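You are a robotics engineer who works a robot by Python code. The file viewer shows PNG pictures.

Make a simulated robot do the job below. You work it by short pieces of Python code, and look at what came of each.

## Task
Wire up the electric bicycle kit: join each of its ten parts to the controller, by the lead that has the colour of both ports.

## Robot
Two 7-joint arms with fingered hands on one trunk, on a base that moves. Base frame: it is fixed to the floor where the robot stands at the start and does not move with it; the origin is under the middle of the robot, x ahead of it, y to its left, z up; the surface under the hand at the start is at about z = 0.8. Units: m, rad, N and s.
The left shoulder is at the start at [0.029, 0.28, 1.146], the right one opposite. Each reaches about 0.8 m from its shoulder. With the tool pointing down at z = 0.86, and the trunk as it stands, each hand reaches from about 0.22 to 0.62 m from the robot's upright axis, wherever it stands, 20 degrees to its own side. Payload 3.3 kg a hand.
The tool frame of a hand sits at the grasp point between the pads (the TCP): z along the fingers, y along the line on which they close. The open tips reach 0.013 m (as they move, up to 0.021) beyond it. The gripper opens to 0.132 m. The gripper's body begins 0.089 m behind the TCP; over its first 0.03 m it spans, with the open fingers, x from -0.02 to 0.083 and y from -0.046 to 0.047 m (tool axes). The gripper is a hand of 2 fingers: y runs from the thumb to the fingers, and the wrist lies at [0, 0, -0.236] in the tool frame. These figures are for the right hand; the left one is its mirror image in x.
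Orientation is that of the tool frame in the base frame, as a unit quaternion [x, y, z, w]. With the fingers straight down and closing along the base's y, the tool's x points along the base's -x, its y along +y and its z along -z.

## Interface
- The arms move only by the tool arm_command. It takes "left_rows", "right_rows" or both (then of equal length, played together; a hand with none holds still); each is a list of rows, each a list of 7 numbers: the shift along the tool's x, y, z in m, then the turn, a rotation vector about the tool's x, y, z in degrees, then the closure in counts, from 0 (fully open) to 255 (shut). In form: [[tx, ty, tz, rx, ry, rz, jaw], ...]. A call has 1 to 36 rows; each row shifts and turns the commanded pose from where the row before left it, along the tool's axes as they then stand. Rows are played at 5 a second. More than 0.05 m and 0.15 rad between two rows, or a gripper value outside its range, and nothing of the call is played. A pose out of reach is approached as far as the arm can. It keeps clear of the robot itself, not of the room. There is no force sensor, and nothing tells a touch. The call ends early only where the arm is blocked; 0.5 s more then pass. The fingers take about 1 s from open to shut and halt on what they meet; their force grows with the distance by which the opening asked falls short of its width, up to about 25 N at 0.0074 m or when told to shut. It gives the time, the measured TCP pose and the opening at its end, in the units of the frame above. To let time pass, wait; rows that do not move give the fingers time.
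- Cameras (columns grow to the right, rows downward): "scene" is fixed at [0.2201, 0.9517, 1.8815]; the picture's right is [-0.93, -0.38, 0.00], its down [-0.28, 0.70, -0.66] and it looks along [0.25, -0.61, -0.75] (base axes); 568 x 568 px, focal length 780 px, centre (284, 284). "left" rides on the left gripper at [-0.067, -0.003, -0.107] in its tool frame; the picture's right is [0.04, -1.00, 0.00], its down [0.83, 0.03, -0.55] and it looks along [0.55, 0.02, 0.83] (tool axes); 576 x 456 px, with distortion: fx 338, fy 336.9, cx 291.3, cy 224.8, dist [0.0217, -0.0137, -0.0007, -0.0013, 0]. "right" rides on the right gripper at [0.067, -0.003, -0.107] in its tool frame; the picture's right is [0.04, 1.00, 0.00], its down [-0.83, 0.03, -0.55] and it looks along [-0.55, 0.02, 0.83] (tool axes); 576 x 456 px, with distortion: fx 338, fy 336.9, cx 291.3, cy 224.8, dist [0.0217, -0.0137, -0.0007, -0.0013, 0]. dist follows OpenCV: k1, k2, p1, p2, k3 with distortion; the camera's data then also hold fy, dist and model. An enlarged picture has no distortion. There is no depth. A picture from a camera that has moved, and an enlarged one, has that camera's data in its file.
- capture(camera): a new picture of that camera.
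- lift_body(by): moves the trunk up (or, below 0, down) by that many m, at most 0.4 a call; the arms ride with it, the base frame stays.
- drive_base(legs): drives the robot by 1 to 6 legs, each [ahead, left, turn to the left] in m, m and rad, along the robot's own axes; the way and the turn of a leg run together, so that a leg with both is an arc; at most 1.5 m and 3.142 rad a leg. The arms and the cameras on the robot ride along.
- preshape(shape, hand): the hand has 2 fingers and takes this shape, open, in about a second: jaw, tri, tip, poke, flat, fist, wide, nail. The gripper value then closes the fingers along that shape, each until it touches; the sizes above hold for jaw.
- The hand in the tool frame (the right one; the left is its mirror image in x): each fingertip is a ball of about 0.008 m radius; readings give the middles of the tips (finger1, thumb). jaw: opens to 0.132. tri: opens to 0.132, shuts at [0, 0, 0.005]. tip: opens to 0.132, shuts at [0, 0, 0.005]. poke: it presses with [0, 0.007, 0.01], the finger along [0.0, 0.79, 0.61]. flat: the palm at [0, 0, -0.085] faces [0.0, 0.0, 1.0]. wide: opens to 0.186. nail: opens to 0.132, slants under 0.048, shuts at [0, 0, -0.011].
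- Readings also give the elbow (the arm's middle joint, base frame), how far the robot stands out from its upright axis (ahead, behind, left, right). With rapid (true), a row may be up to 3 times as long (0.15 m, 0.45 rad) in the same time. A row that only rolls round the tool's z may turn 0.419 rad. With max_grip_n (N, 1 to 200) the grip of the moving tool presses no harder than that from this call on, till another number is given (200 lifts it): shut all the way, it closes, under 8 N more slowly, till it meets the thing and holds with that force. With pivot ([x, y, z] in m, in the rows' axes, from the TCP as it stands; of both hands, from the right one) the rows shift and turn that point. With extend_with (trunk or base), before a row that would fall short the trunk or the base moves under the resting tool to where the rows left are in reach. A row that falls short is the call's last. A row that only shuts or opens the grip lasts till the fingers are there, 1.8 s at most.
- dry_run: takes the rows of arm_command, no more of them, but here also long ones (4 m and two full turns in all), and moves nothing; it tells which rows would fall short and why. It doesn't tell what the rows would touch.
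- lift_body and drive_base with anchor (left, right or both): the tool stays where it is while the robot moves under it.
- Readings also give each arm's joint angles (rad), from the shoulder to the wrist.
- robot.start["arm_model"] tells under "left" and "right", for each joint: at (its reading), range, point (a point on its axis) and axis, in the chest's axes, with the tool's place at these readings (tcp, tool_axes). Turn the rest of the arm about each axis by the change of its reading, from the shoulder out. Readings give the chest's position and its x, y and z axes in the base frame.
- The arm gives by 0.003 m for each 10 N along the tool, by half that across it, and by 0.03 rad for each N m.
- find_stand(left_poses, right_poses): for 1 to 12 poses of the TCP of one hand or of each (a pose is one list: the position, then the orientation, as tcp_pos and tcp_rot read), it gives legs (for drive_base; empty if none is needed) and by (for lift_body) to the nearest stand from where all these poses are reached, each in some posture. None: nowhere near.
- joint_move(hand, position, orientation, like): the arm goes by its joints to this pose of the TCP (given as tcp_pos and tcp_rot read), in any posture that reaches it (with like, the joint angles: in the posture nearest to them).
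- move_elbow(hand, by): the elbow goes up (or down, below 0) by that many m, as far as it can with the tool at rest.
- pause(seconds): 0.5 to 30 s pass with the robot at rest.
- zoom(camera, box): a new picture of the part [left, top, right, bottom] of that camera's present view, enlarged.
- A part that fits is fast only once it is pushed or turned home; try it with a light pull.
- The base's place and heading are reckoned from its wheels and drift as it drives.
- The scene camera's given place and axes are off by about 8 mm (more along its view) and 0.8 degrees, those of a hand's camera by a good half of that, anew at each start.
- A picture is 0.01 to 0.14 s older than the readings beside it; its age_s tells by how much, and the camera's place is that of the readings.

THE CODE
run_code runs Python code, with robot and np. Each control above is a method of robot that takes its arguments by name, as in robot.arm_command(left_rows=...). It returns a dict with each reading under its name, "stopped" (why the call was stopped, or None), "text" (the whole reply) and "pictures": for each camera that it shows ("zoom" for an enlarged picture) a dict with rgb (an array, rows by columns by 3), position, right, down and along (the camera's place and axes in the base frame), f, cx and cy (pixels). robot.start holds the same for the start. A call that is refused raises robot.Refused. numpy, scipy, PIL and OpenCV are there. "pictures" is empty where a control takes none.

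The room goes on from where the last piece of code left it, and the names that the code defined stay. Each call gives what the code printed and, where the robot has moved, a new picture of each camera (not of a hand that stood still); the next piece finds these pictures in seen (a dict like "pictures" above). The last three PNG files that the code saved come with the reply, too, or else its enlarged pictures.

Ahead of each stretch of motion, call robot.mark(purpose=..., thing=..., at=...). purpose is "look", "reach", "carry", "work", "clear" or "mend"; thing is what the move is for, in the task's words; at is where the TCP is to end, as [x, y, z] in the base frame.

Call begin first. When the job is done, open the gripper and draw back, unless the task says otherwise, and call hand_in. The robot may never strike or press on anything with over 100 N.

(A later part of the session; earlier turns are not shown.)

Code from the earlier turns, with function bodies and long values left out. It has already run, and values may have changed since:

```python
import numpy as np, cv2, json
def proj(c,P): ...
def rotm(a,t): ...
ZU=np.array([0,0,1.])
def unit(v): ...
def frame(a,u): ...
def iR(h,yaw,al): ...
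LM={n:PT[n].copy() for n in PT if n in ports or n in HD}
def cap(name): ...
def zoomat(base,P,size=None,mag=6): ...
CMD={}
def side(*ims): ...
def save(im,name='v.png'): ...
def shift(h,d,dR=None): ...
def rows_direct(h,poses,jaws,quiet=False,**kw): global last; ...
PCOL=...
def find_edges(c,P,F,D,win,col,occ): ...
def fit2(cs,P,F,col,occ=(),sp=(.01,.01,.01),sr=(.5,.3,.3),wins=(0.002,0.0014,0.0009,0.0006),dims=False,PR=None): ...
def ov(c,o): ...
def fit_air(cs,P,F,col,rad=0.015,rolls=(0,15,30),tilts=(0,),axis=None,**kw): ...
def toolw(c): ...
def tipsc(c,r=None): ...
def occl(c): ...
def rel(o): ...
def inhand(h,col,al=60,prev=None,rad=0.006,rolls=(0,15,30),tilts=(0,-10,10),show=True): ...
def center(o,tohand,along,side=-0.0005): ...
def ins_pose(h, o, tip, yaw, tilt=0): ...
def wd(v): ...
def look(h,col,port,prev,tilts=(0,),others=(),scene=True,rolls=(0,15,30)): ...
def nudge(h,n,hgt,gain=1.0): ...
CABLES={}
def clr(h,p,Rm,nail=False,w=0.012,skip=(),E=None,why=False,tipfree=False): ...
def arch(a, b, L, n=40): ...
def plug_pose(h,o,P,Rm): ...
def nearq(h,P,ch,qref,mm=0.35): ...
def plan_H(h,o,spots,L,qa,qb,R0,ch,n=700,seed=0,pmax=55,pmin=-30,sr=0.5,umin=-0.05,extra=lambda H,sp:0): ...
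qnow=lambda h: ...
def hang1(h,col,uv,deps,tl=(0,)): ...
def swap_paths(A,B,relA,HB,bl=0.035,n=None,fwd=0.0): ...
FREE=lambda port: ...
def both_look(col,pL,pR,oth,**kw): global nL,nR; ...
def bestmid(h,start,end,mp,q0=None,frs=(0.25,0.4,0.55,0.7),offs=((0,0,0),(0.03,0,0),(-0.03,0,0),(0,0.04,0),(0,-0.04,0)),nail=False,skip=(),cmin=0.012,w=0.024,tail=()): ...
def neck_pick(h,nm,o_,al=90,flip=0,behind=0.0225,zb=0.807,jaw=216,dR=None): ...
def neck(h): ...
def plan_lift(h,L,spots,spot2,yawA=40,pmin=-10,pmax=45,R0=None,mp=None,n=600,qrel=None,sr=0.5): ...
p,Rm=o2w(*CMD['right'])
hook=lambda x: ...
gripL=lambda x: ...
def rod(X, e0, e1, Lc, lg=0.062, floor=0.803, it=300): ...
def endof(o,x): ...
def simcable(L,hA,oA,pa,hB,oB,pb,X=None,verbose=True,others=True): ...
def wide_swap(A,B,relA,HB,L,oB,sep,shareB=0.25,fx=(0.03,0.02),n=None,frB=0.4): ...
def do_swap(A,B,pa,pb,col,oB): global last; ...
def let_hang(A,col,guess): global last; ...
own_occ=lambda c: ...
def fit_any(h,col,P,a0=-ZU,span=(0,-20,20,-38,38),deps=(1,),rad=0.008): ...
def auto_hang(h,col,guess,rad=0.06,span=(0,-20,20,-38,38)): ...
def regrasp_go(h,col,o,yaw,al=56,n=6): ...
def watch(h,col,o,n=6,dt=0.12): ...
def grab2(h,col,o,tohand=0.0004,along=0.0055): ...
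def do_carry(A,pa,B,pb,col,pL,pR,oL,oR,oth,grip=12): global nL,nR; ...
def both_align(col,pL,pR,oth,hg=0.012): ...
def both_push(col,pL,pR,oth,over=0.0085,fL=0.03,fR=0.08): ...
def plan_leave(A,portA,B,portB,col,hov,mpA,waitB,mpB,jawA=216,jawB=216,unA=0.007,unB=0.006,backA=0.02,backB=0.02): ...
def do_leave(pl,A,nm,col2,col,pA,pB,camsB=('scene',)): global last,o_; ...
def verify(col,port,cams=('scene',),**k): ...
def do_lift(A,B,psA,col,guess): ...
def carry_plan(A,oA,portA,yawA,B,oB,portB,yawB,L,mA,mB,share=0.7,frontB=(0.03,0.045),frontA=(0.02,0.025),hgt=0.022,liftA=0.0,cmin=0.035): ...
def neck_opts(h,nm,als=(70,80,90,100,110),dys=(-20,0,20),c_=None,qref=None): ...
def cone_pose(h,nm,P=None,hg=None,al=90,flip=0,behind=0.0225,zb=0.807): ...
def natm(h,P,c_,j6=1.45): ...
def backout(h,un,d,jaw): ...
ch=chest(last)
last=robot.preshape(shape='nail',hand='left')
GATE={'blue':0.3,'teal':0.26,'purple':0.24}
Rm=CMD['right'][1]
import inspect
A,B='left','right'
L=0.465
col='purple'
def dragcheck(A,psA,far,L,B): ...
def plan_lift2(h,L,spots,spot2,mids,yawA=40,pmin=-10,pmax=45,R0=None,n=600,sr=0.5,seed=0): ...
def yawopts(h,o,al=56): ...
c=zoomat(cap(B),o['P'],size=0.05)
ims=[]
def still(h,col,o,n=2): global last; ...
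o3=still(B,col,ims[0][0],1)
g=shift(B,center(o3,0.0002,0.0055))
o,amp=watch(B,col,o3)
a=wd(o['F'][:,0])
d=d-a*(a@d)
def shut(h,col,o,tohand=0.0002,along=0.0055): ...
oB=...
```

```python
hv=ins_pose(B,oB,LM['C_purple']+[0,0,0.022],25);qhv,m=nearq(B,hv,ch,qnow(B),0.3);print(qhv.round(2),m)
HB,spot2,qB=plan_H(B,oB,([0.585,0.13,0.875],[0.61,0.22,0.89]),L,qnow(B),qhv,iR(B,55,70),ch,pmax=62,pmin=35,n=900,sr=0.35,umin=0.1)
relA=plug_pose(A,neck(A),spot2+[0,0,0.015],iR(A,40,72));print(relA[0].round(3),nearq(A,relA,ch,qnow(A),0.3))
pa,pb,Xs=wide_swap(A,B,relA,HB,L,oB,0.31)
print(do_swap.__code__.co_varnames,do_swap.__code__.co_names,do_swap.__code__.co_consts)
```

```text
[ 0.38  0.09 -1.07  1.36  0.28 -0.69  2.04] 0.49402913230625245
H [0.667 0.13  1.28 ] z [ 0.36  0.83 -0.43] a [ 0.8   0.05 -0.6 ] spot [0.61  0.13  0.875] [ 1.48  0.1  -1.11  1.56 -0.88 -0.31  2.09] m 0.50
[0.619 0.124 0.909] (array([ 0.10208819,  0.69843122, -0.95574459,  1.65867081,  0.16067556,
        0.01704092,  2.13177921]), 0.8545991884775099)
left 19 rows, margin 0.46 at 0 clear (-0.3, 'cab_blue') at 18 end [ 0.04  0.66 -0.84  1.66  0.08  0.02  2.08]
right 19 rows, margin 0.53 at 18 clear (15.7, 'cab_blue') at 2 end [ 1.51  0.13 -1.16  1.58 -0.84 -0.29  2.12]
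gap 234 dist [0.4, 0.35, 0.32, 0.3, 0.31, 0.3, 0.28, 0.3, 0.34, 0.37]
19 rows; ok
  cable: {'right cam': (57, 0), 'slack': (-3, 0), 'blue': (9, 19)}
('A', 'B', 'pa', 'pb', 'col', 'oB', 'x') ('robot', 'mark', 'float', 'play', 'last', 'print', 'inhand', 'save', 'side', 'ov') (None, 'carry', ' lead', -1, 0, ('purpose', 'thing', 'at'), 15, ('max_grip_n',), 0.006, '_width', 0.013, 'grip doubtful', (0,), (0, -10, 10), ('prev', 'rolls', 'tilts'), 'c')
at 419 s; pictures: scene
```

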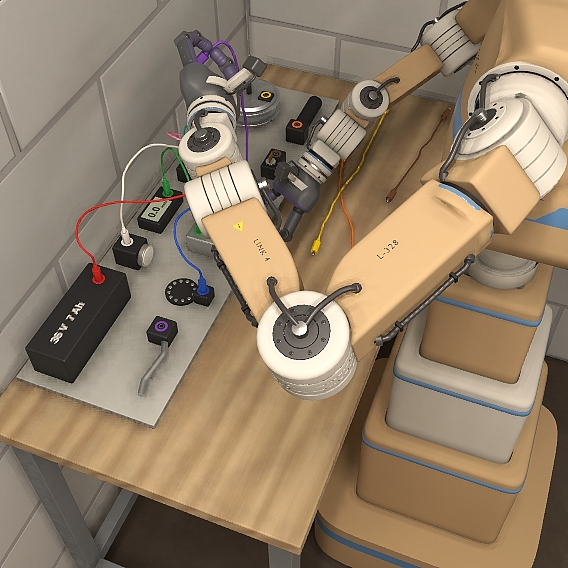

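```python
def exA(H,sp):
    r=plug_pose(A,neck(A),sp+[0,0,0.015],iR(A,40,72));return -10*max(0,0.03-min(clr(A,*r,w=0.132),clr(A,*r,nail=True)))
HB,spot2,qB=plan_H(B,oB,([0.55,0.10,0.875],[0.60,0.22,0.89]),L,qnow(B),qhv,iR(B,55,70),ch,pmax=62,pmin=35,n=900,sr=0.35,umin=0.1,extra=exA)
relA=plug_pose(A,neck(A),spot2+[0,0,0.015],iR(A,40,72));print(relA[0].round(3),nearq(A,relA,ch,qnow(A),0.3),clr(A,*relA,w=0.132,why=True))
pa,pb,Xs=wide_swap(A,B,relA,HB,L,oB,0.31,fx=(0.0,0.0))
print([np.round(p[0],3).tolist() for p in pa][::3]);print([np.round(p[0],3).tolist() for p in pb][::3])
print(CABLES['blue'][::2].round(3).tolist())
```

```text
H [0.606 0.161 1.291] z [ 0.2   0.88 -0.44] a [ 0.77  0.19 -0.61] spot [0.55  0.151 0.887] [ 1.54  0.06 -1.14  1.59 -0.88 -0.18  2.12] m 0.46
[0.559 0.144 0.921] (array([-0.03446375,  0.85260086, -1.02377866,  1.84590622,  0.32135111,
        0.01907824,  2.10489215]), 0.6673637779559141) (34.4, 'cab_blue')
left 19 rows, margin 0.45 at 0 clear (53.4, 'cab_blue') at 18 end [ 0.18  0.9  -1.35  1.84  0.52 -0.02  2.19]
right 19 rows, margin 0.48 at 18 clear (18.7, 'cab_blue') at 1 end [ 1.57  0.08 -1.18  1.61 -0.84 -0.16  2.15]
gap 232 dist [0.4, 0.35, 0.32, 0.3, 0.3, 0.29, 0.28, 0.3, 0.34, 0.37]
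19 rows; ok
  cable: {'right cam': (57, 0), 'slack': (-3, 0), 'blue': (14, 0)}
[[0.659, 0.122, 1.284], [0.648, 0.218, 1.245], [0.631, 0.3, 1.184], [0.608, 0.351, 1.099], [0.584, 0.303, 1.012], [0.566, 0.222, 0.95], [0.559, 0.144, 0.921]]
[[0.62, 0.067, 0.894], [0.617, 0.039, 0.967], [0.615, 0.039, 1.044], [0.612, 0.048, 1.119], [0.61, 0.078, 1.181], [0.608, 0.12, 1.245], [0.606, 0.161, 1.291]]
[[0.676, 0.178, 0.874], [0.667, 0.177, 0.898], [0.65, 0.171, 0.916], [0.632, 0.159, 0.93], [0.619, 0.138, 0.939], [0.617, 0.113, 0.944], [0.626, 0.089, 0.945], [0.644, 0.072, 0.94], [0.665, 0.062, 0.929], [0.684, 0.06, 0.911], [0.694, 0.06, 0.888]]
at 419 s; pictures: scene
```

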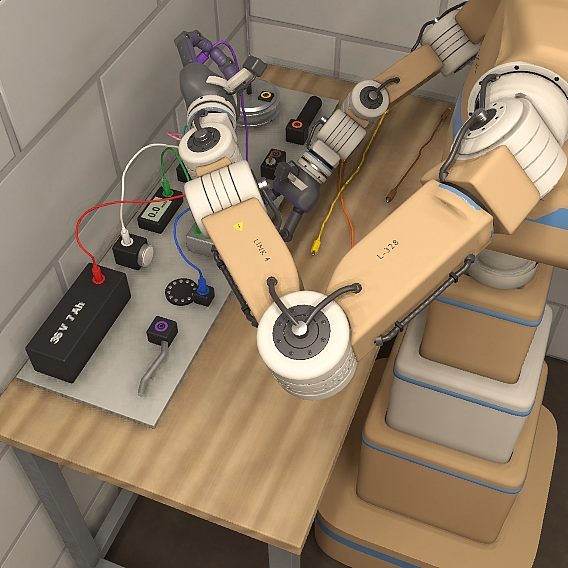

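```python
import cv2
b=cap('scene');cz=zoomat(b,np.array([0.75,0.05,0.92]),size=0.5)
im=cz['rgb'].copy()
for k,C in CABLES.items():
    for p_ in C:
        u,v=proj(cz,p_);cv2.circle(im,(int(u),int(v)),2,(0,255,255) if k!='blue' else (255,255,0),-1)
save(side(im))
```

```text
at 419 s; pictures: v.png
```

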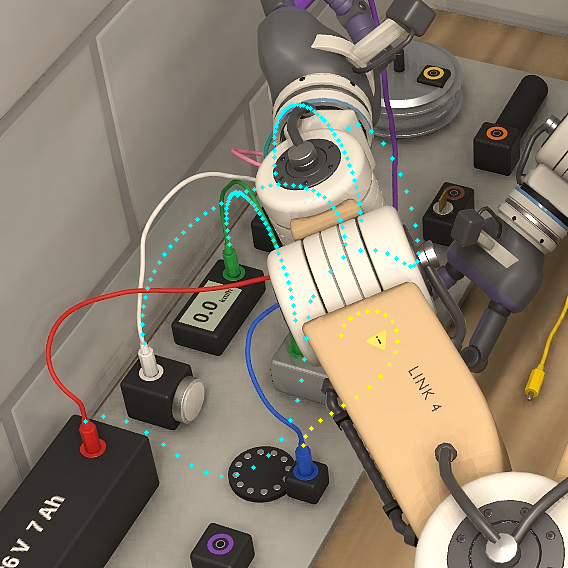

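```python
from scipy.optimize import least_squares
from scipy.special import comb
from scipy.spatial import cKDTree
def bez(Pc,n=40):
    t=np.linspace(0,1,n)[:,None];m=len(Pc)-1
    return sum(comb(m,i)*(1-t)**(m-i)*t**i*Pc[i] for i in range(m+1))
def projm(c,X): return np.array([proj(c,p) for p in X])
def fit_cable(a,b,L,obs,lean=(0.03,0)):
    A_=LM[a]+[0,0,0.036];B_=LM[b]+[0,0,0.036];C0=arch(a,b,L);top=C0[:,2].max()
    def mk(x): return bez(np.array([A_,A_+[0,0,x[0]],x[2:5],x[5:8],B_+[0,0,x[1]],B_]),60)
    x0=np.r_[0.05,0.05,(A_*0.7+B_*0.3)[:2]+lean,top+0.02,(A_*0.3+B_*0.7)[:2]+lean,top+0.02]
    def f(x):
        C=mk(x);r=[(np.linalg.norm(np.diff(C,axis=0),axis=1).sum()-(L-0.046))*600]+list((x-x0)*20)
        for c,pts in obs:
            U=projm(c,C);U=np.vstack([U[:-1]+(U[1:]-U[:-1])*t for t in(0,0.25,0.5,0.75)]);r+=list(cKDTree(U).query(np.array(pts,float))[0]*0.5)
        return np.array(r)
    s_=least_squares(f,x0,loss='soft_l1',diff_step=1e-3);C=mk(s_.x)[::2];print(a,'res',np.abs(s_.fun[9:]).max().round(1),'len err %.0f'%(s_.fun[0]/0.6),'top',C[C[:,2].argmax()].round(3),'x',C[:,0].min().round(3),C[:,0].max().round(3));return C
bs=cap('scene');br=cap('right')
CABLES['blue']=fit_cable('C_blue','P_blue',0.31,[(bs,[(221,222),(214,212),(204,208),(190,208),(179,215),(174,228),(175,245),(182,258),(194,270),(200,278)]),(br,[(478,135),(505,115),(522,95),(537,55),(550,10)])])
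CABLES['red']=fit_cable('C_red','P_red',0.55,[(bs,[(205,205),(195,198),(170,198),(140,202),(110,203),(88,208),(77,225),(79,245),(92,258)])])
CABLES['white']=fit_cable('C_white','P_white',0.465,[(bs,[(222,178),(212,160),(195,149),(165,144),(143,148),(130,165),(124,190),(124,225)])])
CABLES['teal']=fit_cable('C_teal','P_teal',0.31,[(bs,[(213,185),(208,170),(195,152),(183,140),(181,128),(190,119),(208,114),(220,115)])])
im=cz['rgb'].copy()
for k,C in CABLES.items():
    for p_ in C:
        u,v=proj(cz,p_);cv2.circle(im,(int(u),int(v)),2,(0,255,255) if k!='blue' else (255,255,0),-1)
save(side(im))
```

```text
C_blue res 3.8 len err -0 top [0.729 0.145 0.964] x 0.678 0.729
C_red res 3.4 len err -0 top [0.801 0.267 1.074] x 0.739 0.838
C_white res 1.0 len err -0 top [0.802 0.084 1.051] x 0.739 0.847
C_teal res 5.2 len err 14 top [ 0.845 -0.137  0.914] x 0.739 0.848
at 419 s; pictures: v.png
```

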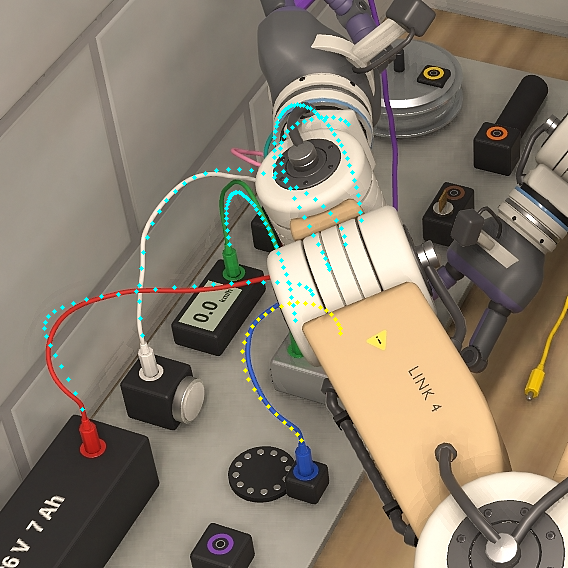

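```python
CABLES['teal']=fit_cable('C_teal','P_teal',0.46,[(bs,[(213,185),(208,170),(195,152),(183,140),(181,128),(190,119),(208,114),(220,115)])])
HB,spot2,qB=plan_H(B,oB,([0.56,0.10,0.875],[0.59,0.22,0.89]),L,qnow(B),qhv,iR(B,55,70),ch,pmax=62,pmin=37,n=900,sr=0.35,umin=0.1,extra=exA)
relA=plug_pose(A,neck(A),spot2+[0,0,0.015],iR(A,40,72));print(relA[0].round(3),nearq(A,relA,ch,qnow(A),0.3),clr(A,*relA,w=0.132,why=True))
pa,pb,Xs=wide_swap(A,B,relA,HB,L,oB,0.32,fx=(0.02,0.01))
print([np.round(p[0],3).tolist() for p in pa][::3]);print([np.round(p[0],3).tolist() for p in pb][::3])
```

```text
C_teal res 0.5 len err -0 top [ 0.797 -0.015  1.009] x 0.739 0.82
H [0.638 0.152 1.279] z [ 0.32  0.85 -0.42] a [ 0.79  0.09 -0.6 ] spot [0.581 0.149 0.875] [ 1.47  0.05 -1.11  1.6  -0.88 -0.34  2.12] m 0.46
[0.59  0.143 0.909] (array([ 0.0381589 ,  0.78719259, -0.9918906 ,  1.72602466,  0.24101333,
        0.04869779,  2.13947391]), 0.7872453446181678) (37.8, 'cab_blue')
left 20 rows, margin 0.46 at 0 clear (70.7, 'cab_blue') at 19 end [ 0.18  0.83 -1.24  1.72  0.4   0.02  2.22]
right 20 rows, margin 0.48 at 19 clear (37.8, 'C_blue') at 0 end [ 1.5   0.08 -1.16  1.62 -0.84 -0.32  2.15]
gap 234 dist [0.4, 0.36, 0.33, 0.31, 0.31, 0.31, 0.29, 0.3, 0.32, 0.36]
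20 rows; ok
  cable: {'right cam': (57, 0), 'slack': (-3, 0)}
[[0.66, 0.122, 1.284], [0.659, 0.215, 1.247], [0.657, 0.296, 1.187], [0.646, 0.354, 1.108], [0.627, 0.319, 1.019], [0.607, 0.246, 0.953], [0.592, 0.156, 0.913]]
[[0.621, 0.067, 0.893], [0.629, 0.038, 0.957], [0.636, 0.035, 1.028], [0.64, 0.037, 1.099], [0.641, 0.063, 1.159], [0.641, 0.099, 1.219], [0.638, 0.146, 1.273]]
at 419 s; pictures: scene
```

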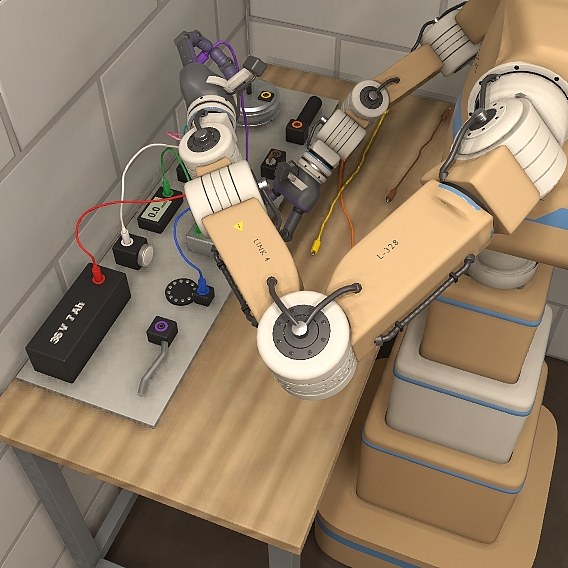

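```python
oB=do_swap(A,B,pa,pb,col,oB)
```

```text
left t 423.9 p [0.5925, 0.1406, 0.9124] err mm/mrad [ 2.6 -2.2  3. ] [-3. -5. -0.] w 0.0 marg 0.76 stop None
right t 423.9 p [0.6376, 0.1538, 1.2761] err mm/mrad [-0.4  1.5 -3.3] [-1. -2. -6.] w 0.0065 marg 0.44 stop None
right along 0.8 tohand 1.7 side 1.0 mm; alpha 51.5 sidetilt 0.6 roll 2.7; n 79/114 rms 0.10
at 424 s; pictures: scene, right, left, v.png
```

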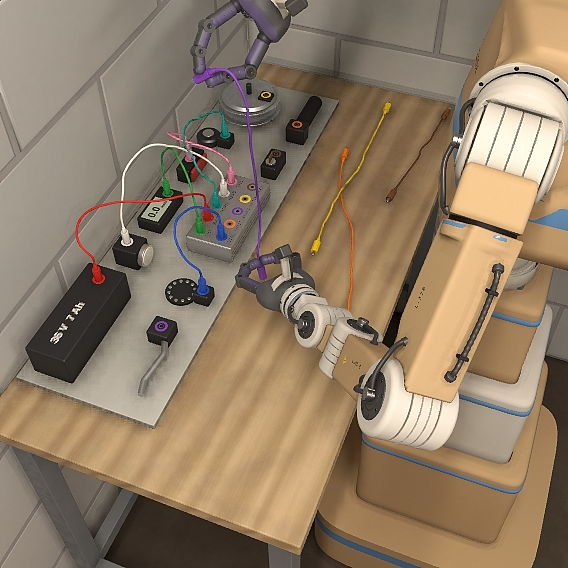

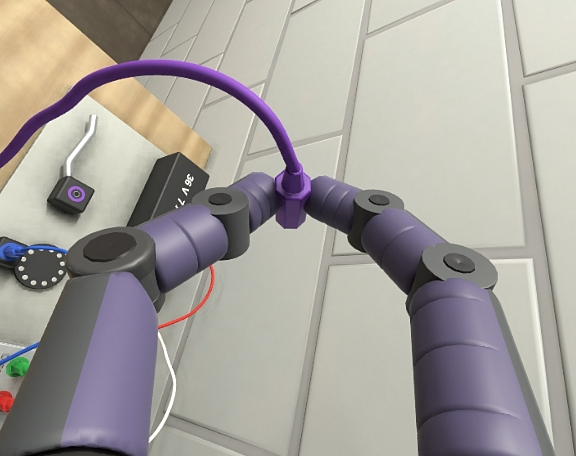

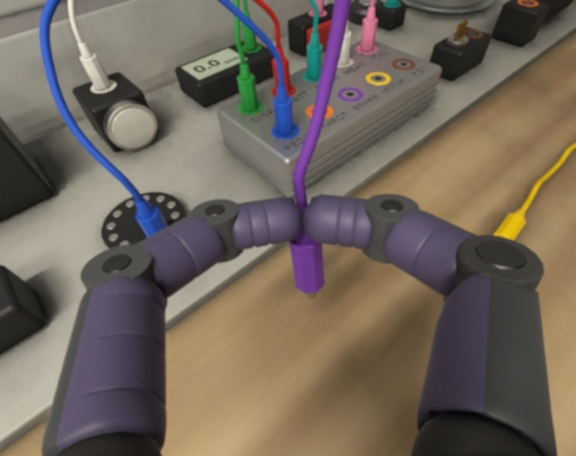

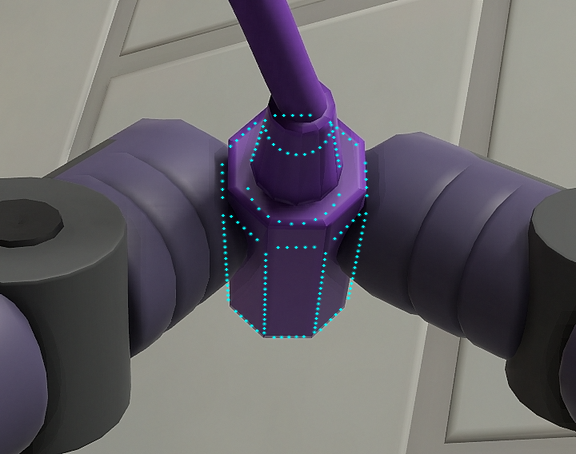

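```python
def multi(h,col,o,alongs=(0,0.002,0.004,-0.002),tilts=(0,-8,8),held=True):
    base=cap(h);p,Rm=toolw(base);P,F=p+Rm@o['Pt'],Rm@o['Ft'];c=zoomat(base,P,size=0.045);res=[];v=unit(P-c['p'])
    for da in alongs:
        for t in tilts:
            for dv in(0,0.003):
                try: x=fit_air([c],P+F[:,0]*da*0+v*dv-np.cross(Rm[:,1],v)*da*0.5,rotm(Rm[:,1],np.radians(t))@F,col,rad=0,rolls=(0,),occ=occl(c) if held else own_occ(c))
                except Exception: continue
                x['c']=c;res.append((x['n']-100*x['rms'],rel(x),x))
    res.sort(key=lambda r:-r[0])
    for r in res[:3]: print(h,r[1])
    return res[0][2]
oB=multi(B,col,oB);imB=ov(oB['c'],oB)
oA=let_hang(A,col,spot2+[0,0,0.005]);yawopts(A,oA,55)
save(side(oA['im'],imB))
```

```text
right along 3.8 tohand 2.5 side 1.2 mm; alpha 46.6 sidetilt 0.9 roll 1.1; n 75/115 rms 0.11
right along 5.3 tohand -1.2 side 1.2 mm; alpha 58.8 sidetilt 0.5 roll 1.5; n 74/110 rms 0.11
right along 5.3 tohand -1.2 side 1.2 mm; alpha 58.8 sidetilt 0.5 roll 1.5; n 74/110 rms 0.11
   [0.595  0.1938 0.8767] [13.1 22.4] 103 148
   [0.595  0.1938 0.8767] [13.1 22.4] 103 148
   [0.5949 0.1924 0.8786] [ 7. 30.] 59 100
along 51.2 tohand 37.1 side 42.0 mm; alpha 78.3 sidetilt 25.8 roll -5.6; n 117/148 rms 0.10
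ask -10 yaw -5 z [ 0.93  0.09 -0.37] [-0.14  0.32 -1.02  1.64  1.04 -0.29  1.4 ] m 0.42 (61.9, 'table')
ask 30 yaw 32 z [ 0.65 -0.4  -0.65] [ 0.27  0.95 -1.16  1.92  0.08 -0.48  1.86] m 0.60 (63.4, 'P_blue')
ask 90 yaw 83 z [ 0.07 -0.53 -0.85] [ 0.96  0.82 -1.4   1.49 -0.88  0.07  1.87] m 0.58 (44.9, 'cab_blue')
at 435 s; pictures: scene, left, v.png
```

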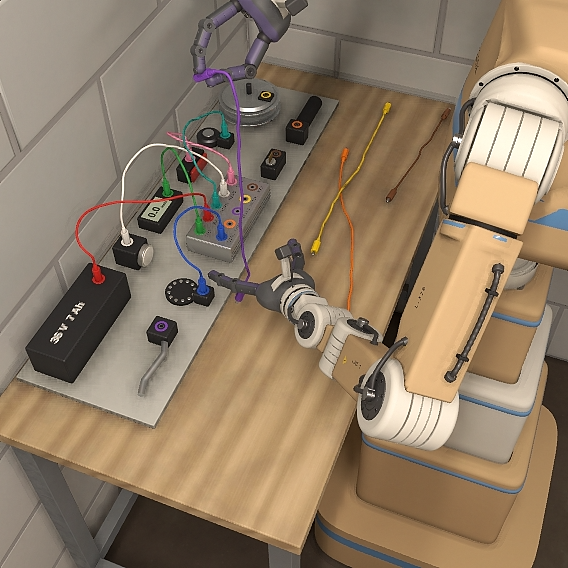

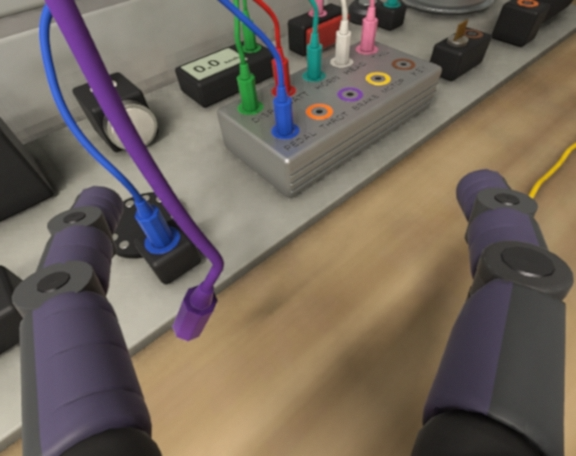

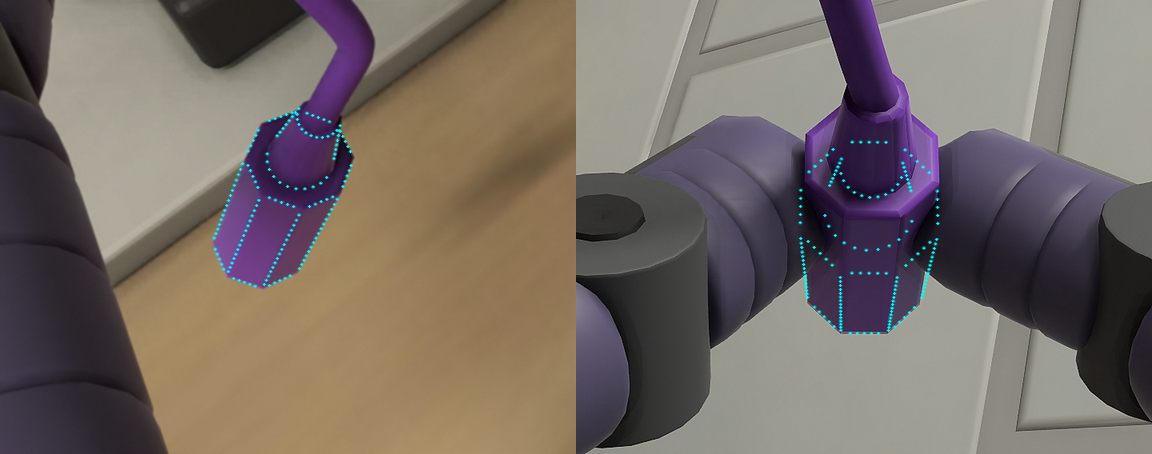

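```python
print(PCOL['purple'],GATE)
oA=regrasp_go(A,col,oA,30,al=57,n=7)
```

```text
(115, 48, 150) {'blue': 0.3, 'teal': 0.26, 'purple': 0.24}
left 8 rows, margin 0.61 at 7 clear (57.4, 'cab_blue') at 2 end [ 0.17  0.93 -1.03  1.9   0.04 -0.43  1.81]
left t 439.6 p [0.5893, 0.1944, 0.8866] err mm/mrad [ 0.5 -1.2  1.8] [ 1. -9.  0.] w 0.0371 marg 0.60 stop None
[0.6036 0.1891 0.874 ] tilt [15.8 19. ] along 9.4 tohand -7.8 side 1.8 mm; alpha 53.2 sidetilt -0.0 roll -5.8; n 110/151 rms 0.10 [151]
[0.6036 0.1892 0.874 ] tilt [15.9 18.9] along 9.3 tohand -7.8 side 1.8 mm; alpha 53.1 sidetilt 0.0 roll -6.2; n 115/153 rms 0.10 [153]
at 440 s; pictures: scene, left, v.png
```

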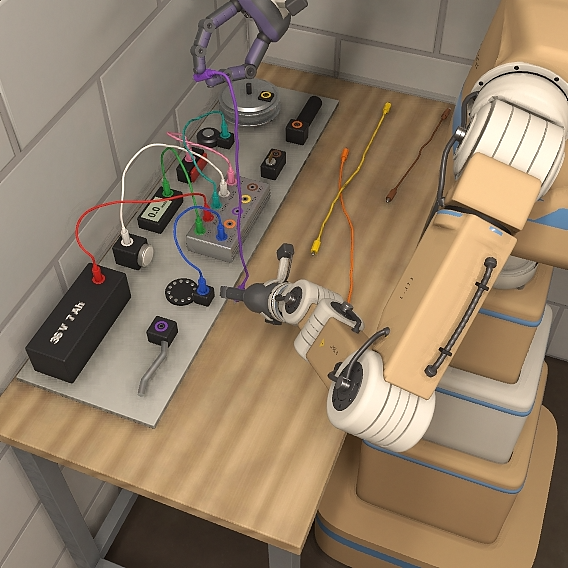

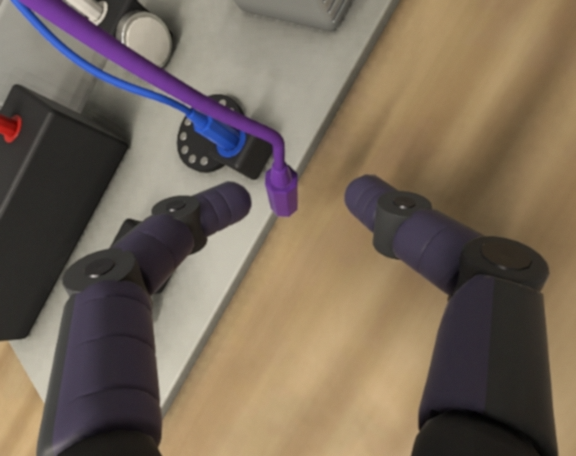

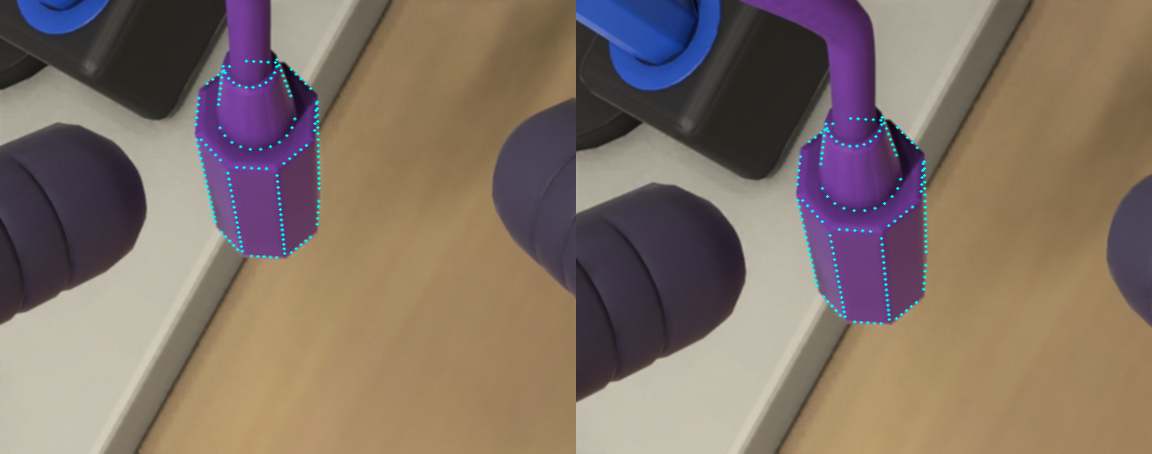

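```python
oA=grab2(A,col,oA,tohand=-0.0004,along=0.006)
save(side(ov(oA['c'],oA)))
```

```text
sway 0.4 mm; along 6.5 tohand 0.2 side -0.6 mm; alpha 53.1 sidetilt 0.1 roll -6.2; n 100/154 rms 0.11
left t 442.6 p [0.5957, 0.1891, 0.8825] err mm/mrad [-0.3 -3.1  0.4] [-3. -8. -1.] w 0.0093 marg 0.63 stop None
left along 3.5 tohand 1.6 side 0.6 mm; alpha 52.4 sidetilt 1.0 roll -1.5; n 97/131 rms 0.10
at 443 s; pictures: scene, left, v.png
```

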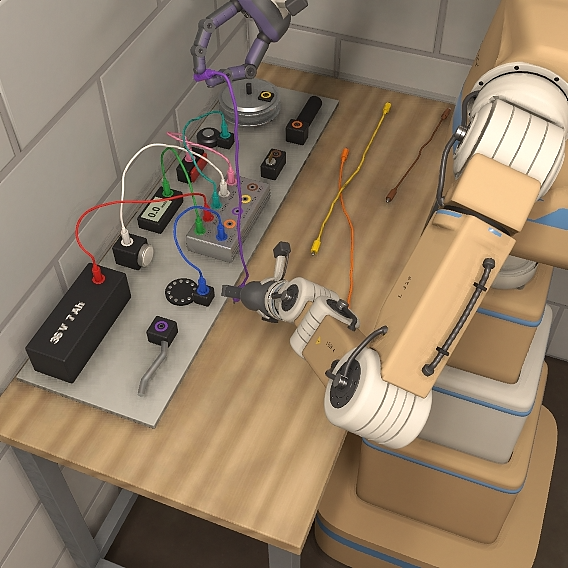

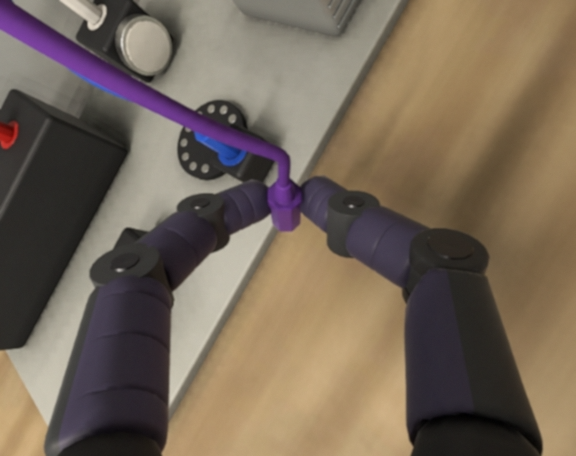

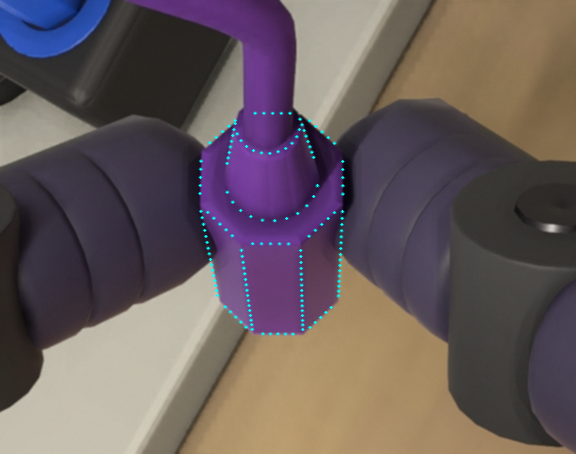

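```python
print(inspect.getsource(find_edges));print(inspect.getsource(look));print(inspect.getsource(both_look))
base=cap(B);p,Rm=toolw(base);c=zoomat(base,p+Rm@oB['Pt'],size=0.045)
for (u,v) in[(290,270),(250,260),(330,260),(290,205),(245,165),(345,165),(295,150),(200,200),(400,200),(200,150)]: print((u,v),c['rgb'][v,u],end=' ')
save(side(c['rgb']))
```

```text
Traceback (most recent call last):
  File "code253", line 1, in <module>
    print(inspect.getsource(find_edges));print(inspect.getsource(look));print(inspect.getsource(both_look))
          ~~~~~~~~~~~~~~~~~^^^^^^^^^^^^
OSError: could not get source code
at 443 s; pictures: none, as the robot has not moved
```

```python
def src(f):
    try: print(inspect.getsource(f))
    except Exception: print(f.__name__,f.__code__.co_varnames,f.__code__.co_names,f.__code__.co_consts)
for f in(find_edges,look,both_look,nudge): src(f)
base=cap(B);p,Rm=toolw(base);c=zoomat(base,p+Rm@oB['Pt'],size=0.045)
for (u,v) in[(290,270),(250,260),(330,260),(290,205),(245,165),(345,165),(295,150),(200,200),(400,200),(200,150)]: print((u,v),c['rgb'][v,u],end=' ')
save(side(c['rgb']))
```

```text
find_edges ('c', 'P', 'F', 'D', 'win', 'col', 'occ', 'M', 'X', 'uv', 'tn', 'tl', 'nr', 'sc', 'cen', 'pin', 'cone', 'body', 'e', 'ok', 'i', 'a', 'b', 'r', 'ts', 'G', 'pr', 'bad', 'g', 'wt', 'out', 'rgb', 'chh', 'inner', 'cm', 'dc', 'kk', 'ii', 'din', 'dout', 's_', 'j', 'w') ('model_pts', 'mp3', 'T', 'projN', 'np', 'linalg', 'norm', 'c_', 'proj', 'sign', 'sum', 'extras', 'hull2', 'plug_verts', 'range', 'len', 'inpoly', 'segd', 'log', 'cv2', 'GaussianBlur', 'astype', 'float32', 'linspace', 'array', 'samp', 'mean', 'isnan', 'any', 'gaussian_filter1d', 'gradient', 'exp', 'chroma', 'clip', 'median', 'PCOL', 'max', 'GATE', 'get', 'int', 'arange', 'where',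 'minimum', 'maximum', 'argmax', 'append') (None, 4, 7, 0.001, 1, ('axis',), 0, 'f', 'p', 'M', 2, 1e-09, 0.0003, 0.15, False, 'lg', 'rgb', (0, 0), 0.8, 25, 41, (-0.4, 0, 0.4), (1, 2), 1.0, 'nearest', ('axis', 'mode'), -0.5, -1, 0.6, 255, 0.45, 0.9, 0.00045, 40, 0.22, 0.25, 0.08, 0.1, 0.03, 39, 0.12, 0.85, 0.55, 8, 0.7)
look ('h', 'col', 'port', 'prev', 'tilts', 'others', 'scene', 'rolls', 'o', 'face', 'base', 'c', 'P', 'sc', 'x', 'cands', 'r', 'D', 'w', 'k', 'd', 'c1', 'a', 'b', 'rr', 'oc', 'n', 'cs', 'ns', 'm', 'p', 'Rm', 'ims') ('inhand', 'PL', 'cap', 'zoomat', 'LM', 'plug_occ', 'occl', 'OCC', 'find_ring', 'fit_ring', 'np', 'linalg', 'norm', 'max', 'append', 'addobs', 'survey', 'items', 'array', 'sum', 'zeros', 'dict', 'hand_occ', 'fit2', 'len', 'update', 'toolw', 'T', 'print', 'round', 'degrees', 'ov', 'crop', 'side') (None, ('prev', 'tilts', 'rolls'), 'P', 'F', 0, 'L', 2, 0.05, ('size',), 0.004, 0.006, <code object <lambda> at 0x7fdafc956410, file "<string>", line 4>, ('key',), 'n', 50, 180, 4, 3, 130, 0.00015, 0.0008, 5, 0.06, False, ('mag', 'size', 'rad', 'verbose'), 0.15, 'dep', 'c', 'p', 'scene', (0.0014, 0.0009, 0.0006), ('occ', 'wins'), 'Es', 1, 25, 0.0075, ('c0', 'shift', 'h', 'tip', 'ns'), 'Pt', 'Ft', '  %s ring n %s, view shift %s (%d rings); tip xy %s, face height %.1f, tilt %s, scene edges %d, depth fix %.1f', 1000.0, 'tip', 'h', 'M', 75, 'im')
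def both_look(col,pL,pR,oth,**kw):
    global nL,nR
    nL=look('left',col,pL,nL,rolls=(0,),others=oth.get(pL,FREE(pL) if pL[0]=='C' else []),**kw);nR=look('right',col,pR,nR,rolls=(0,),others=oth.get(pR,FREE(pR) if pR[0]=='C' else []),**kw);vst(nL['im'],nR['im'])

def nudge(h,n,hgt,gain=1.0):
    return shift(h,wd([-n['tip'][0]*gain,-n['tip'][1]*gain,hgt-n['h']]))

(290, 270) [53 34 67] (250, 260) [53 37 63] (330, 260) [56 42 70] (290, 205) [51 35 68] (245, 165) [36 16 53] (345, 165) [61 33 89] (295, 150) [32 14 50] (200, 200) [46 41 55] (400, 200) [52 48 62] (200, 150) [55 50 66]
at 443 s; pictures: v.png
```

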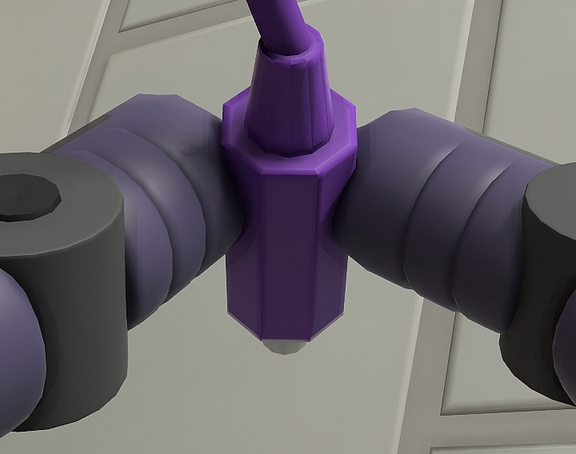

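```python
def multi2(h,col,als=(50,56,62,68,74),alongs=(0.002,0.005),tos=(-0.002,0.001),c=None):
    base=cap(h);p,Rm=toolw(base);cdir=Rm[:,0]*(1 if h=='right' else -1);T=tipsc(base).mean(0);c=c or zoomat(base,T,size=0.045);res=[]
    for al in als:
        a=np.cos(np.radians(al))*Rm[:,2]-np.sin(np.radians(al))*cdir;F=frame(a,-Rm[:,2])
        for ag in alongs:
            for to in tos:
                x=fit2([c],T+a*ag+F[:,1]*to,F,col,occ=occl(c),wins=(0.0016,0.001,0.0006))
                if x: x['c']=c;res.append((x['score'],rel(x),x))
    res.sort(key=lambda r:-r[0])
    for r in res[:3]: print(h,round(r[0]),r[1])
    return res[0][2]
oB=multi2(B,col);save(side(ov(oB['c'],oB)))
```

```text
right 75 along 5.2 tohand -1.4 side 1.0 mm; alpha 70.9 sidetilt 1.6 roll 1.2; n 86/116 rms 0.11
right 73 along 5.3 tohand -1.5 side 1.0 mm; alpha 70.8 sidetilt 1.6 roll 1.0; n 80/113 rms 0.11
right 73 along 5.3 tohand -1.5 side 1.0 mm; alpha 70.8 sidetilt 1.6 roll 1.1; n 82/113 rms 0.12
at 443 s; pictures: v.png
```

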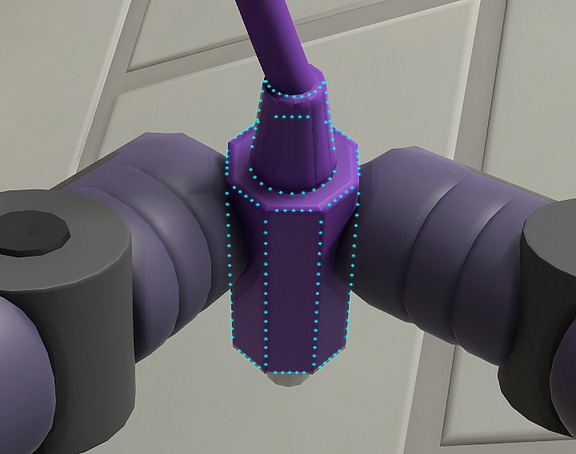

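```python
for yaw in(10,15,20,25,30):
    hv=ins_pose(B,oB,LM['C_purple']+[0,0,0.0],yaw);q,m=nearq(B,hv,ch,qnow(B),0.2);print('R',yaw,None if q is None else q.round(2),round(m,2),clr(B,*hv,why=True),clr(B,*hv,why=True,tipfree=True))
for yaw in(5,15,25,35):
    hv=ins_pose(A,oA,LM['P_purple']+[0,0,0.0],yaw);q,m=nearq(A,hv,ch,qnow(A),0.2);print('L',yaw,None if q is None else q.round(2),round(m,2),clr(A,*hv,why=True))
pa,pb,Xs=carry_plan(A,oA,'P_purple',20,B,oB,'C_purple',20,L,None,[0.635,0.0,1.10],frontA=(0.03,0.02),frontB=(0.035,0.04),share=0.6)
print();print([np.round(p[0],3).tolist() for p in pa][::2]);print([np.round(p[0],3).tolist() for p in pb][::2])
```

```text
R 10 [ 0.32 -0.2  -1.24  0.76  0.84 -0.21  2.17] 0.2 (9.6, 'ctl') (12.6, 'ctl')
R 15 [ 0.19 -0.17 -0.92  0.94  0.6  -0.05  1.86] 0.23 (9.6, 'ctl') (12.6, 'ctl')
R 20 [ 0.21 -0.08 -0.97  1.02  0.52 -0.09  1.91] 0.32 (9.6, 'ctl') (12.6, 'ctl')
R 25 [ 0.22 -0.01 -0.94  1.07  0.4  -0.08  1.91] 0.39 (9.6, 'ctl') (12.6, 'ctl')
R 30 [ 0.24  0.04 -0.92  1.1   0.28 -0.06  1.92] 0.44 (9.6, 'ctl') (12.6, 'ctl')
L 5 [ 0.2   0.63 -0.77  1.53  0.12 -0.55  2.42] 0.58 (6.9, 'pu')
L 15 [ 0.3   0.76 -0.9   1.48  0.   -0.38  2.52] 0.48 (6.9, 'pu')
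L 25 [ 0.38  0.81 -0.95  1.4  -0.12 -0.17  2.51] 0.49 (6.9, 'pu')
L 35 [ 0.47  0.83 -1.    1.28 -0.24  0.05  2.45] 0.55 (6.9, 'pu')
right mid [0.655 0.    1.1  ] margin 0.42 clear 76
left 11 rows, margin 0.44 at 8 clear (28.9, 'pu') at 10 end [ 0.31  0.82 -0.85  1.55 -0.12 -0.34  2.53]
right 19 rows, margin 0.43 at 18 clear (30.3, 'C_teal') at 18 end [ 0.3   0.03 -1.2   1.14  0.64 -0.27  2.06]
gap 209 dist [0.39, 0.36, 0.35, 0.35, 0.35, 0.34, 0.33, 0.32, 0.31, 0.29]
19 rows; ok
left pin room 35; right pin room 46;   cable: {'left cam': (34, 0), 'slack': (-4, 0), 'white': (57, 19), 'red': (60, 19), 'teal': (46, 19), 'blue': (11, 11)}

[[0.596, 0.199, 0.884], [0.599, 0.228, 0.891], [0.607, 0.254, 0.897], [0.624, 0.275, 0.901], [0.669, 0.289, 0.903], [0.704, 0.279, 0.883]]
[[0.639, 0.142, 1.271], [0.645, 0.092, 1.226], [0.651, 0.048, 1.18], [0.654, 0.014, 1.134], [0.655, -0.003, 1.089], [0.655, -0.011, 1.054], [0.655, -0.017, 1.024], [0.655, -0.022, 0.989], [0.656, -0.025, 0.927], [0.688, -0.013, 0.894]]
at 443 s; pictures: scene
```

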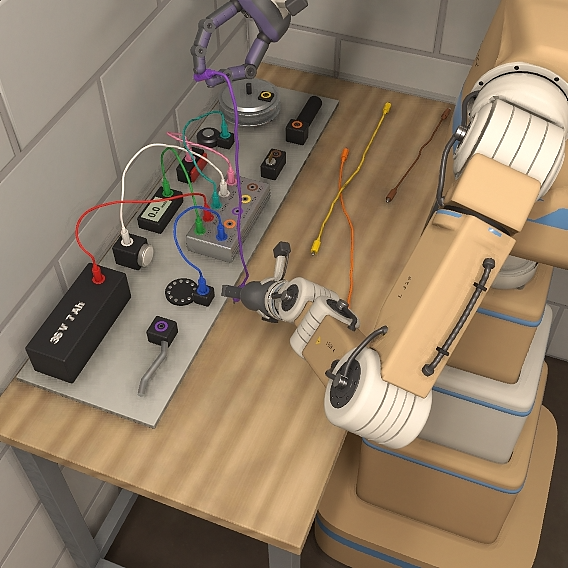

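```python
pa,pb,Xs=carry_plan(A,oA,'P_purple',20,B,oB,'C_purple',27,L,None,[0.635,0.0,1.10],frontA=(0.045,0.02),frontB=(0.035,0.04),share=1.0)
print();print([round(float(np.linalg.norm(X[:,None]-CABLES['blue'][None],axis=2).min())*1e3) for X in Xs]);print(Xs[-1][::2].round(3).tolist())
```

```text
right mid [0.635 0.02  1.1  ] margin 0.47 clear 84
left 18 rows, margin 0.43 at 13 clear (28.9, 'pu') at 17 end [ 0.27  0.79 -0.76  1.55 -0.16 -0.35  2.48]
right 18 rows, margin 0.46 at 6 clear (28.7, 'C_teal') at 17 end [ 0.36  0.13 -1.25  1.2   0.52 -0.25  2.15]
gap 210 dist [0.39, 0.36, 0.33, 0.32, 0.31, 0.32, 0.32, 0.33, 0.3]
18 rows; ok
left pin room 23; right pin room 47;   cable: {'left cam': (34, 0), 'slack': (-4, 0), 'white': (57, 18), 'red': (60, 18), 'teal': (46, 18), 'blue': (33, 15)}

[88, 88, 90, 93, 96, 99, 103, 101, 97, 91, 84, 77, 69, 59, 44, 33, 34, 41, 37]
[[0.706, 0.279, 0.9], [0.69, 0.242, 0.9], [0.679, 0.216, 0.87], [0.67, 0.193, 0.836], [0.659, 0.162, 0.81], [0.648, 0.123, 0.802], [0.641, 0.084, 0.813], [0.639, 0.054, 0.842], [0.646, 0.034, 0.878], [0.664, 0.014, 0.91], [0.694, -0.012, 0.91]]
at 443 s; pictures: scene
```

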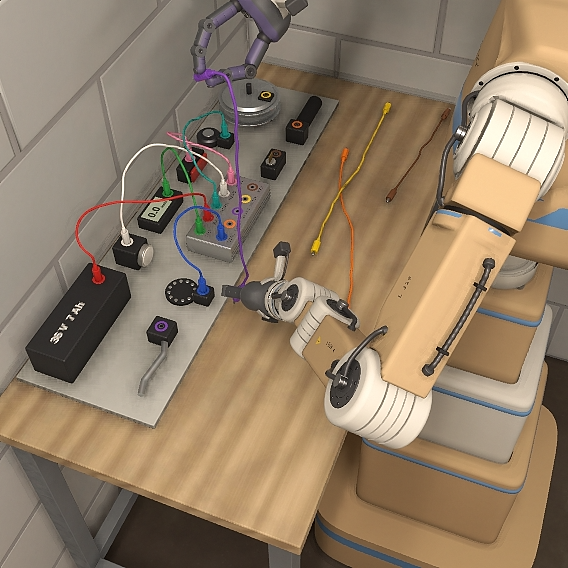

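```python
def resamp(C,n=21):
    s_=np.r_[0,np.cumsum(np.linalg.norm(np.diff(C,axis=0),axis=1))];t=np.linspace(0,s_[-1],n);return np.stack([np.interp(t,s_,C[:,i]) for i in range(3)],1)
bs=cap('scene');cz=zoomat(bs,np.array([0.70,0.10,1.0]),size=0.9);im=cz['rgb'].copy()
for lg,cl in((0.062,(255,0,0)),(0.09,(0,255,0)),(0.12,(0,255,255)),(0.16,(255,255,0))):
    C=CABLES['red'];X=rod(resamp(C),(C[0],ZU),(C[-1],ZU),0.55-0.046,lg=lg,it=3000);print(lg,'red top',X[X[:,2].argmax()].round(3))
    a,b=endof(oA,CMD[A]),endof(oB,CMD[B]);t=np.linspace(0,1,21)[:,None];Y=(1-t)**3*a[0]+3*t*(1-t)**2*(a[0]+a[1]*0.08)+3*t*t*(1-t)*(b[0]+b[1]*0.08)+t**3*b[0];Y=rod(Y,a,b,L-0.046,lg=lg,it=2000)
    for p_ in np.r_[X,Y]:
        u,v=proj(cz,p_);cv2.circle(im,(int(u),int(v)),1,cl,-1)
save(side(cv2.resize(im,None,fx=1.6,fy=1.6)))
```

```text
0.062 red top [0.818 0.263 0.925]
0.09 red top [0.797 0.264 0.939]
0.12 red top [0.697 0.217 1.034]
0.16 red top [0.792 0.141 1.093]
at 443 s; pictures: v.png
```

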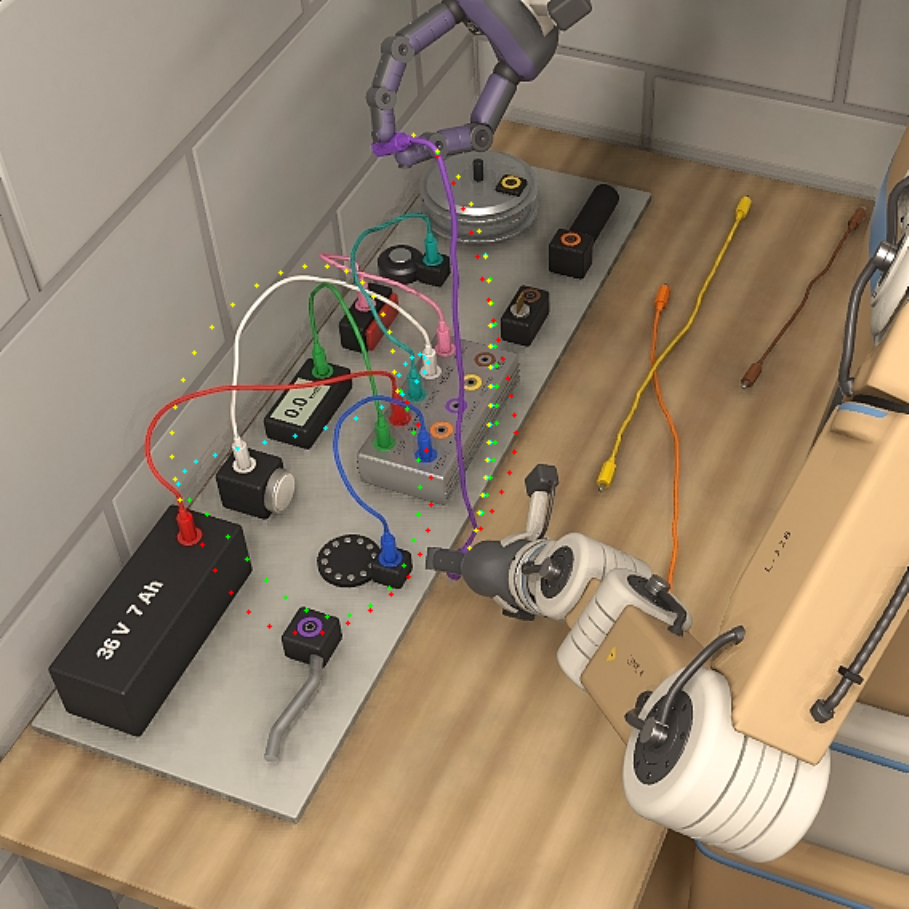

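```python
rod.__defaults__=(0.125,0.803,300)
for sh,fa in((0.6,(0.03,0.02)),(0.85,(0.04,0.02))):
    pa,pb,Xs=carry_plan(A,oA,'P_purple',20,B,oB,'C_purple',27,L,None,[0.645,0.0,1.10],frontA=fa,frontB=(0.03,0.045),share=sh)
    print();print([round(float(np.linalg.norm(X[:,None]-CABLES['blue'][None],axis=2).min())*1e3) for X in Xs]);print(Xs[-1][::2].round(3).tolist())
```

```text
right mid [0.645 0.02  1.1  ] margin 0.49 clear 82
left 10 rows, margin 0.38 at 7 clear (28.9, 'pu') at 9 end [ 0.36  0.84 -0.94  1.55 -0.08 -0.34  2.58]
right 18 rows, margin 0.49 at 0 clear (28.7, 'C_teal') at 17 end [ 0.36  0.13 -1.25  1.2   0.52 -0.25  2.15]
gap 216 dist [0.39, 0.36, 0.34, 0.33, 0.33, 0.33, 0.33, 0.32, 0.3]
18 rows; ok
left pin room 38; right pin room 51;   cable: {'left cam': (19, 6), 'slack': (-4, 0), 'white': (57, 18), 'red': (60, 18), 'teal': (46, 18), 'blue': (66, 18)}

[88, 89, 93, 97, 102, 107, 110, 111, 107, 94, 87, 85, 83, 81, 77, 73, 69, 68, 66]
[[0.706, 0.279, 0.9], [0.705, 0.269, 0.94], [0.703, 0.247, 0.976], [0.7, 0.215, 1.003], [0.697, 0.177, 1.02], [0.695, 0.136, 1.027], [0.694, 0.095, 1.024], [0.693, 0.055, 1.01], [0.693, 0.022, 0.985], [0.694, -0.002, 0.95], [0.694, -0.012, 0.91]]
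right mid [0.645 0.02  1.1  ] margin 0.49 clear 82
left 15 rows, margin 0.46 at 12 clear (28.9, 'pu') at 14 end [ 0.27  0.79 -0.76  1.55 -0.16 -0.35  2.48]
right 18 rows, margin 0.49 at 0 clear (28.7, 'C_teal') at 17 end [ 0.36  0.13 -1.25  1.2   0.52 -0.25  2.15]
gap 215 dist [0.39, 0.36, 0.33, 0.32, 0.32, 0.32, 0.33, 0.32, 0.3]
18 rows; ok
left pin room 27; right pin room 51;   cable: {'left cam': (20, 3), 'slack': (-4, 0), 'white': (57, 18), 'red': (60, 18), 'teal': (46, 18), 'blue': (66, 18)}

[88, 89, 91, 94, 98, 102, 105, 109, 112, 115, 116, 116, 112, 100, 83, 73, 69, 68, 66]
[[0.706, 0.279, 0.9], [0.705, 0.269, 0.94], [0.703, 0.247, 0.976], [0.7, 0.215, 1.003], [0.697, 0.177, 1.02], [0.695, 0.136, 1.027], [0.694, 0.095, 1.024], [0.693, 0.055, 1.01], [0.693, 0.022, 0.985], [0.694, -0.002, 0.95], [0.694, -0.012, 0.91]]
at 443 s; pictures: scene
```

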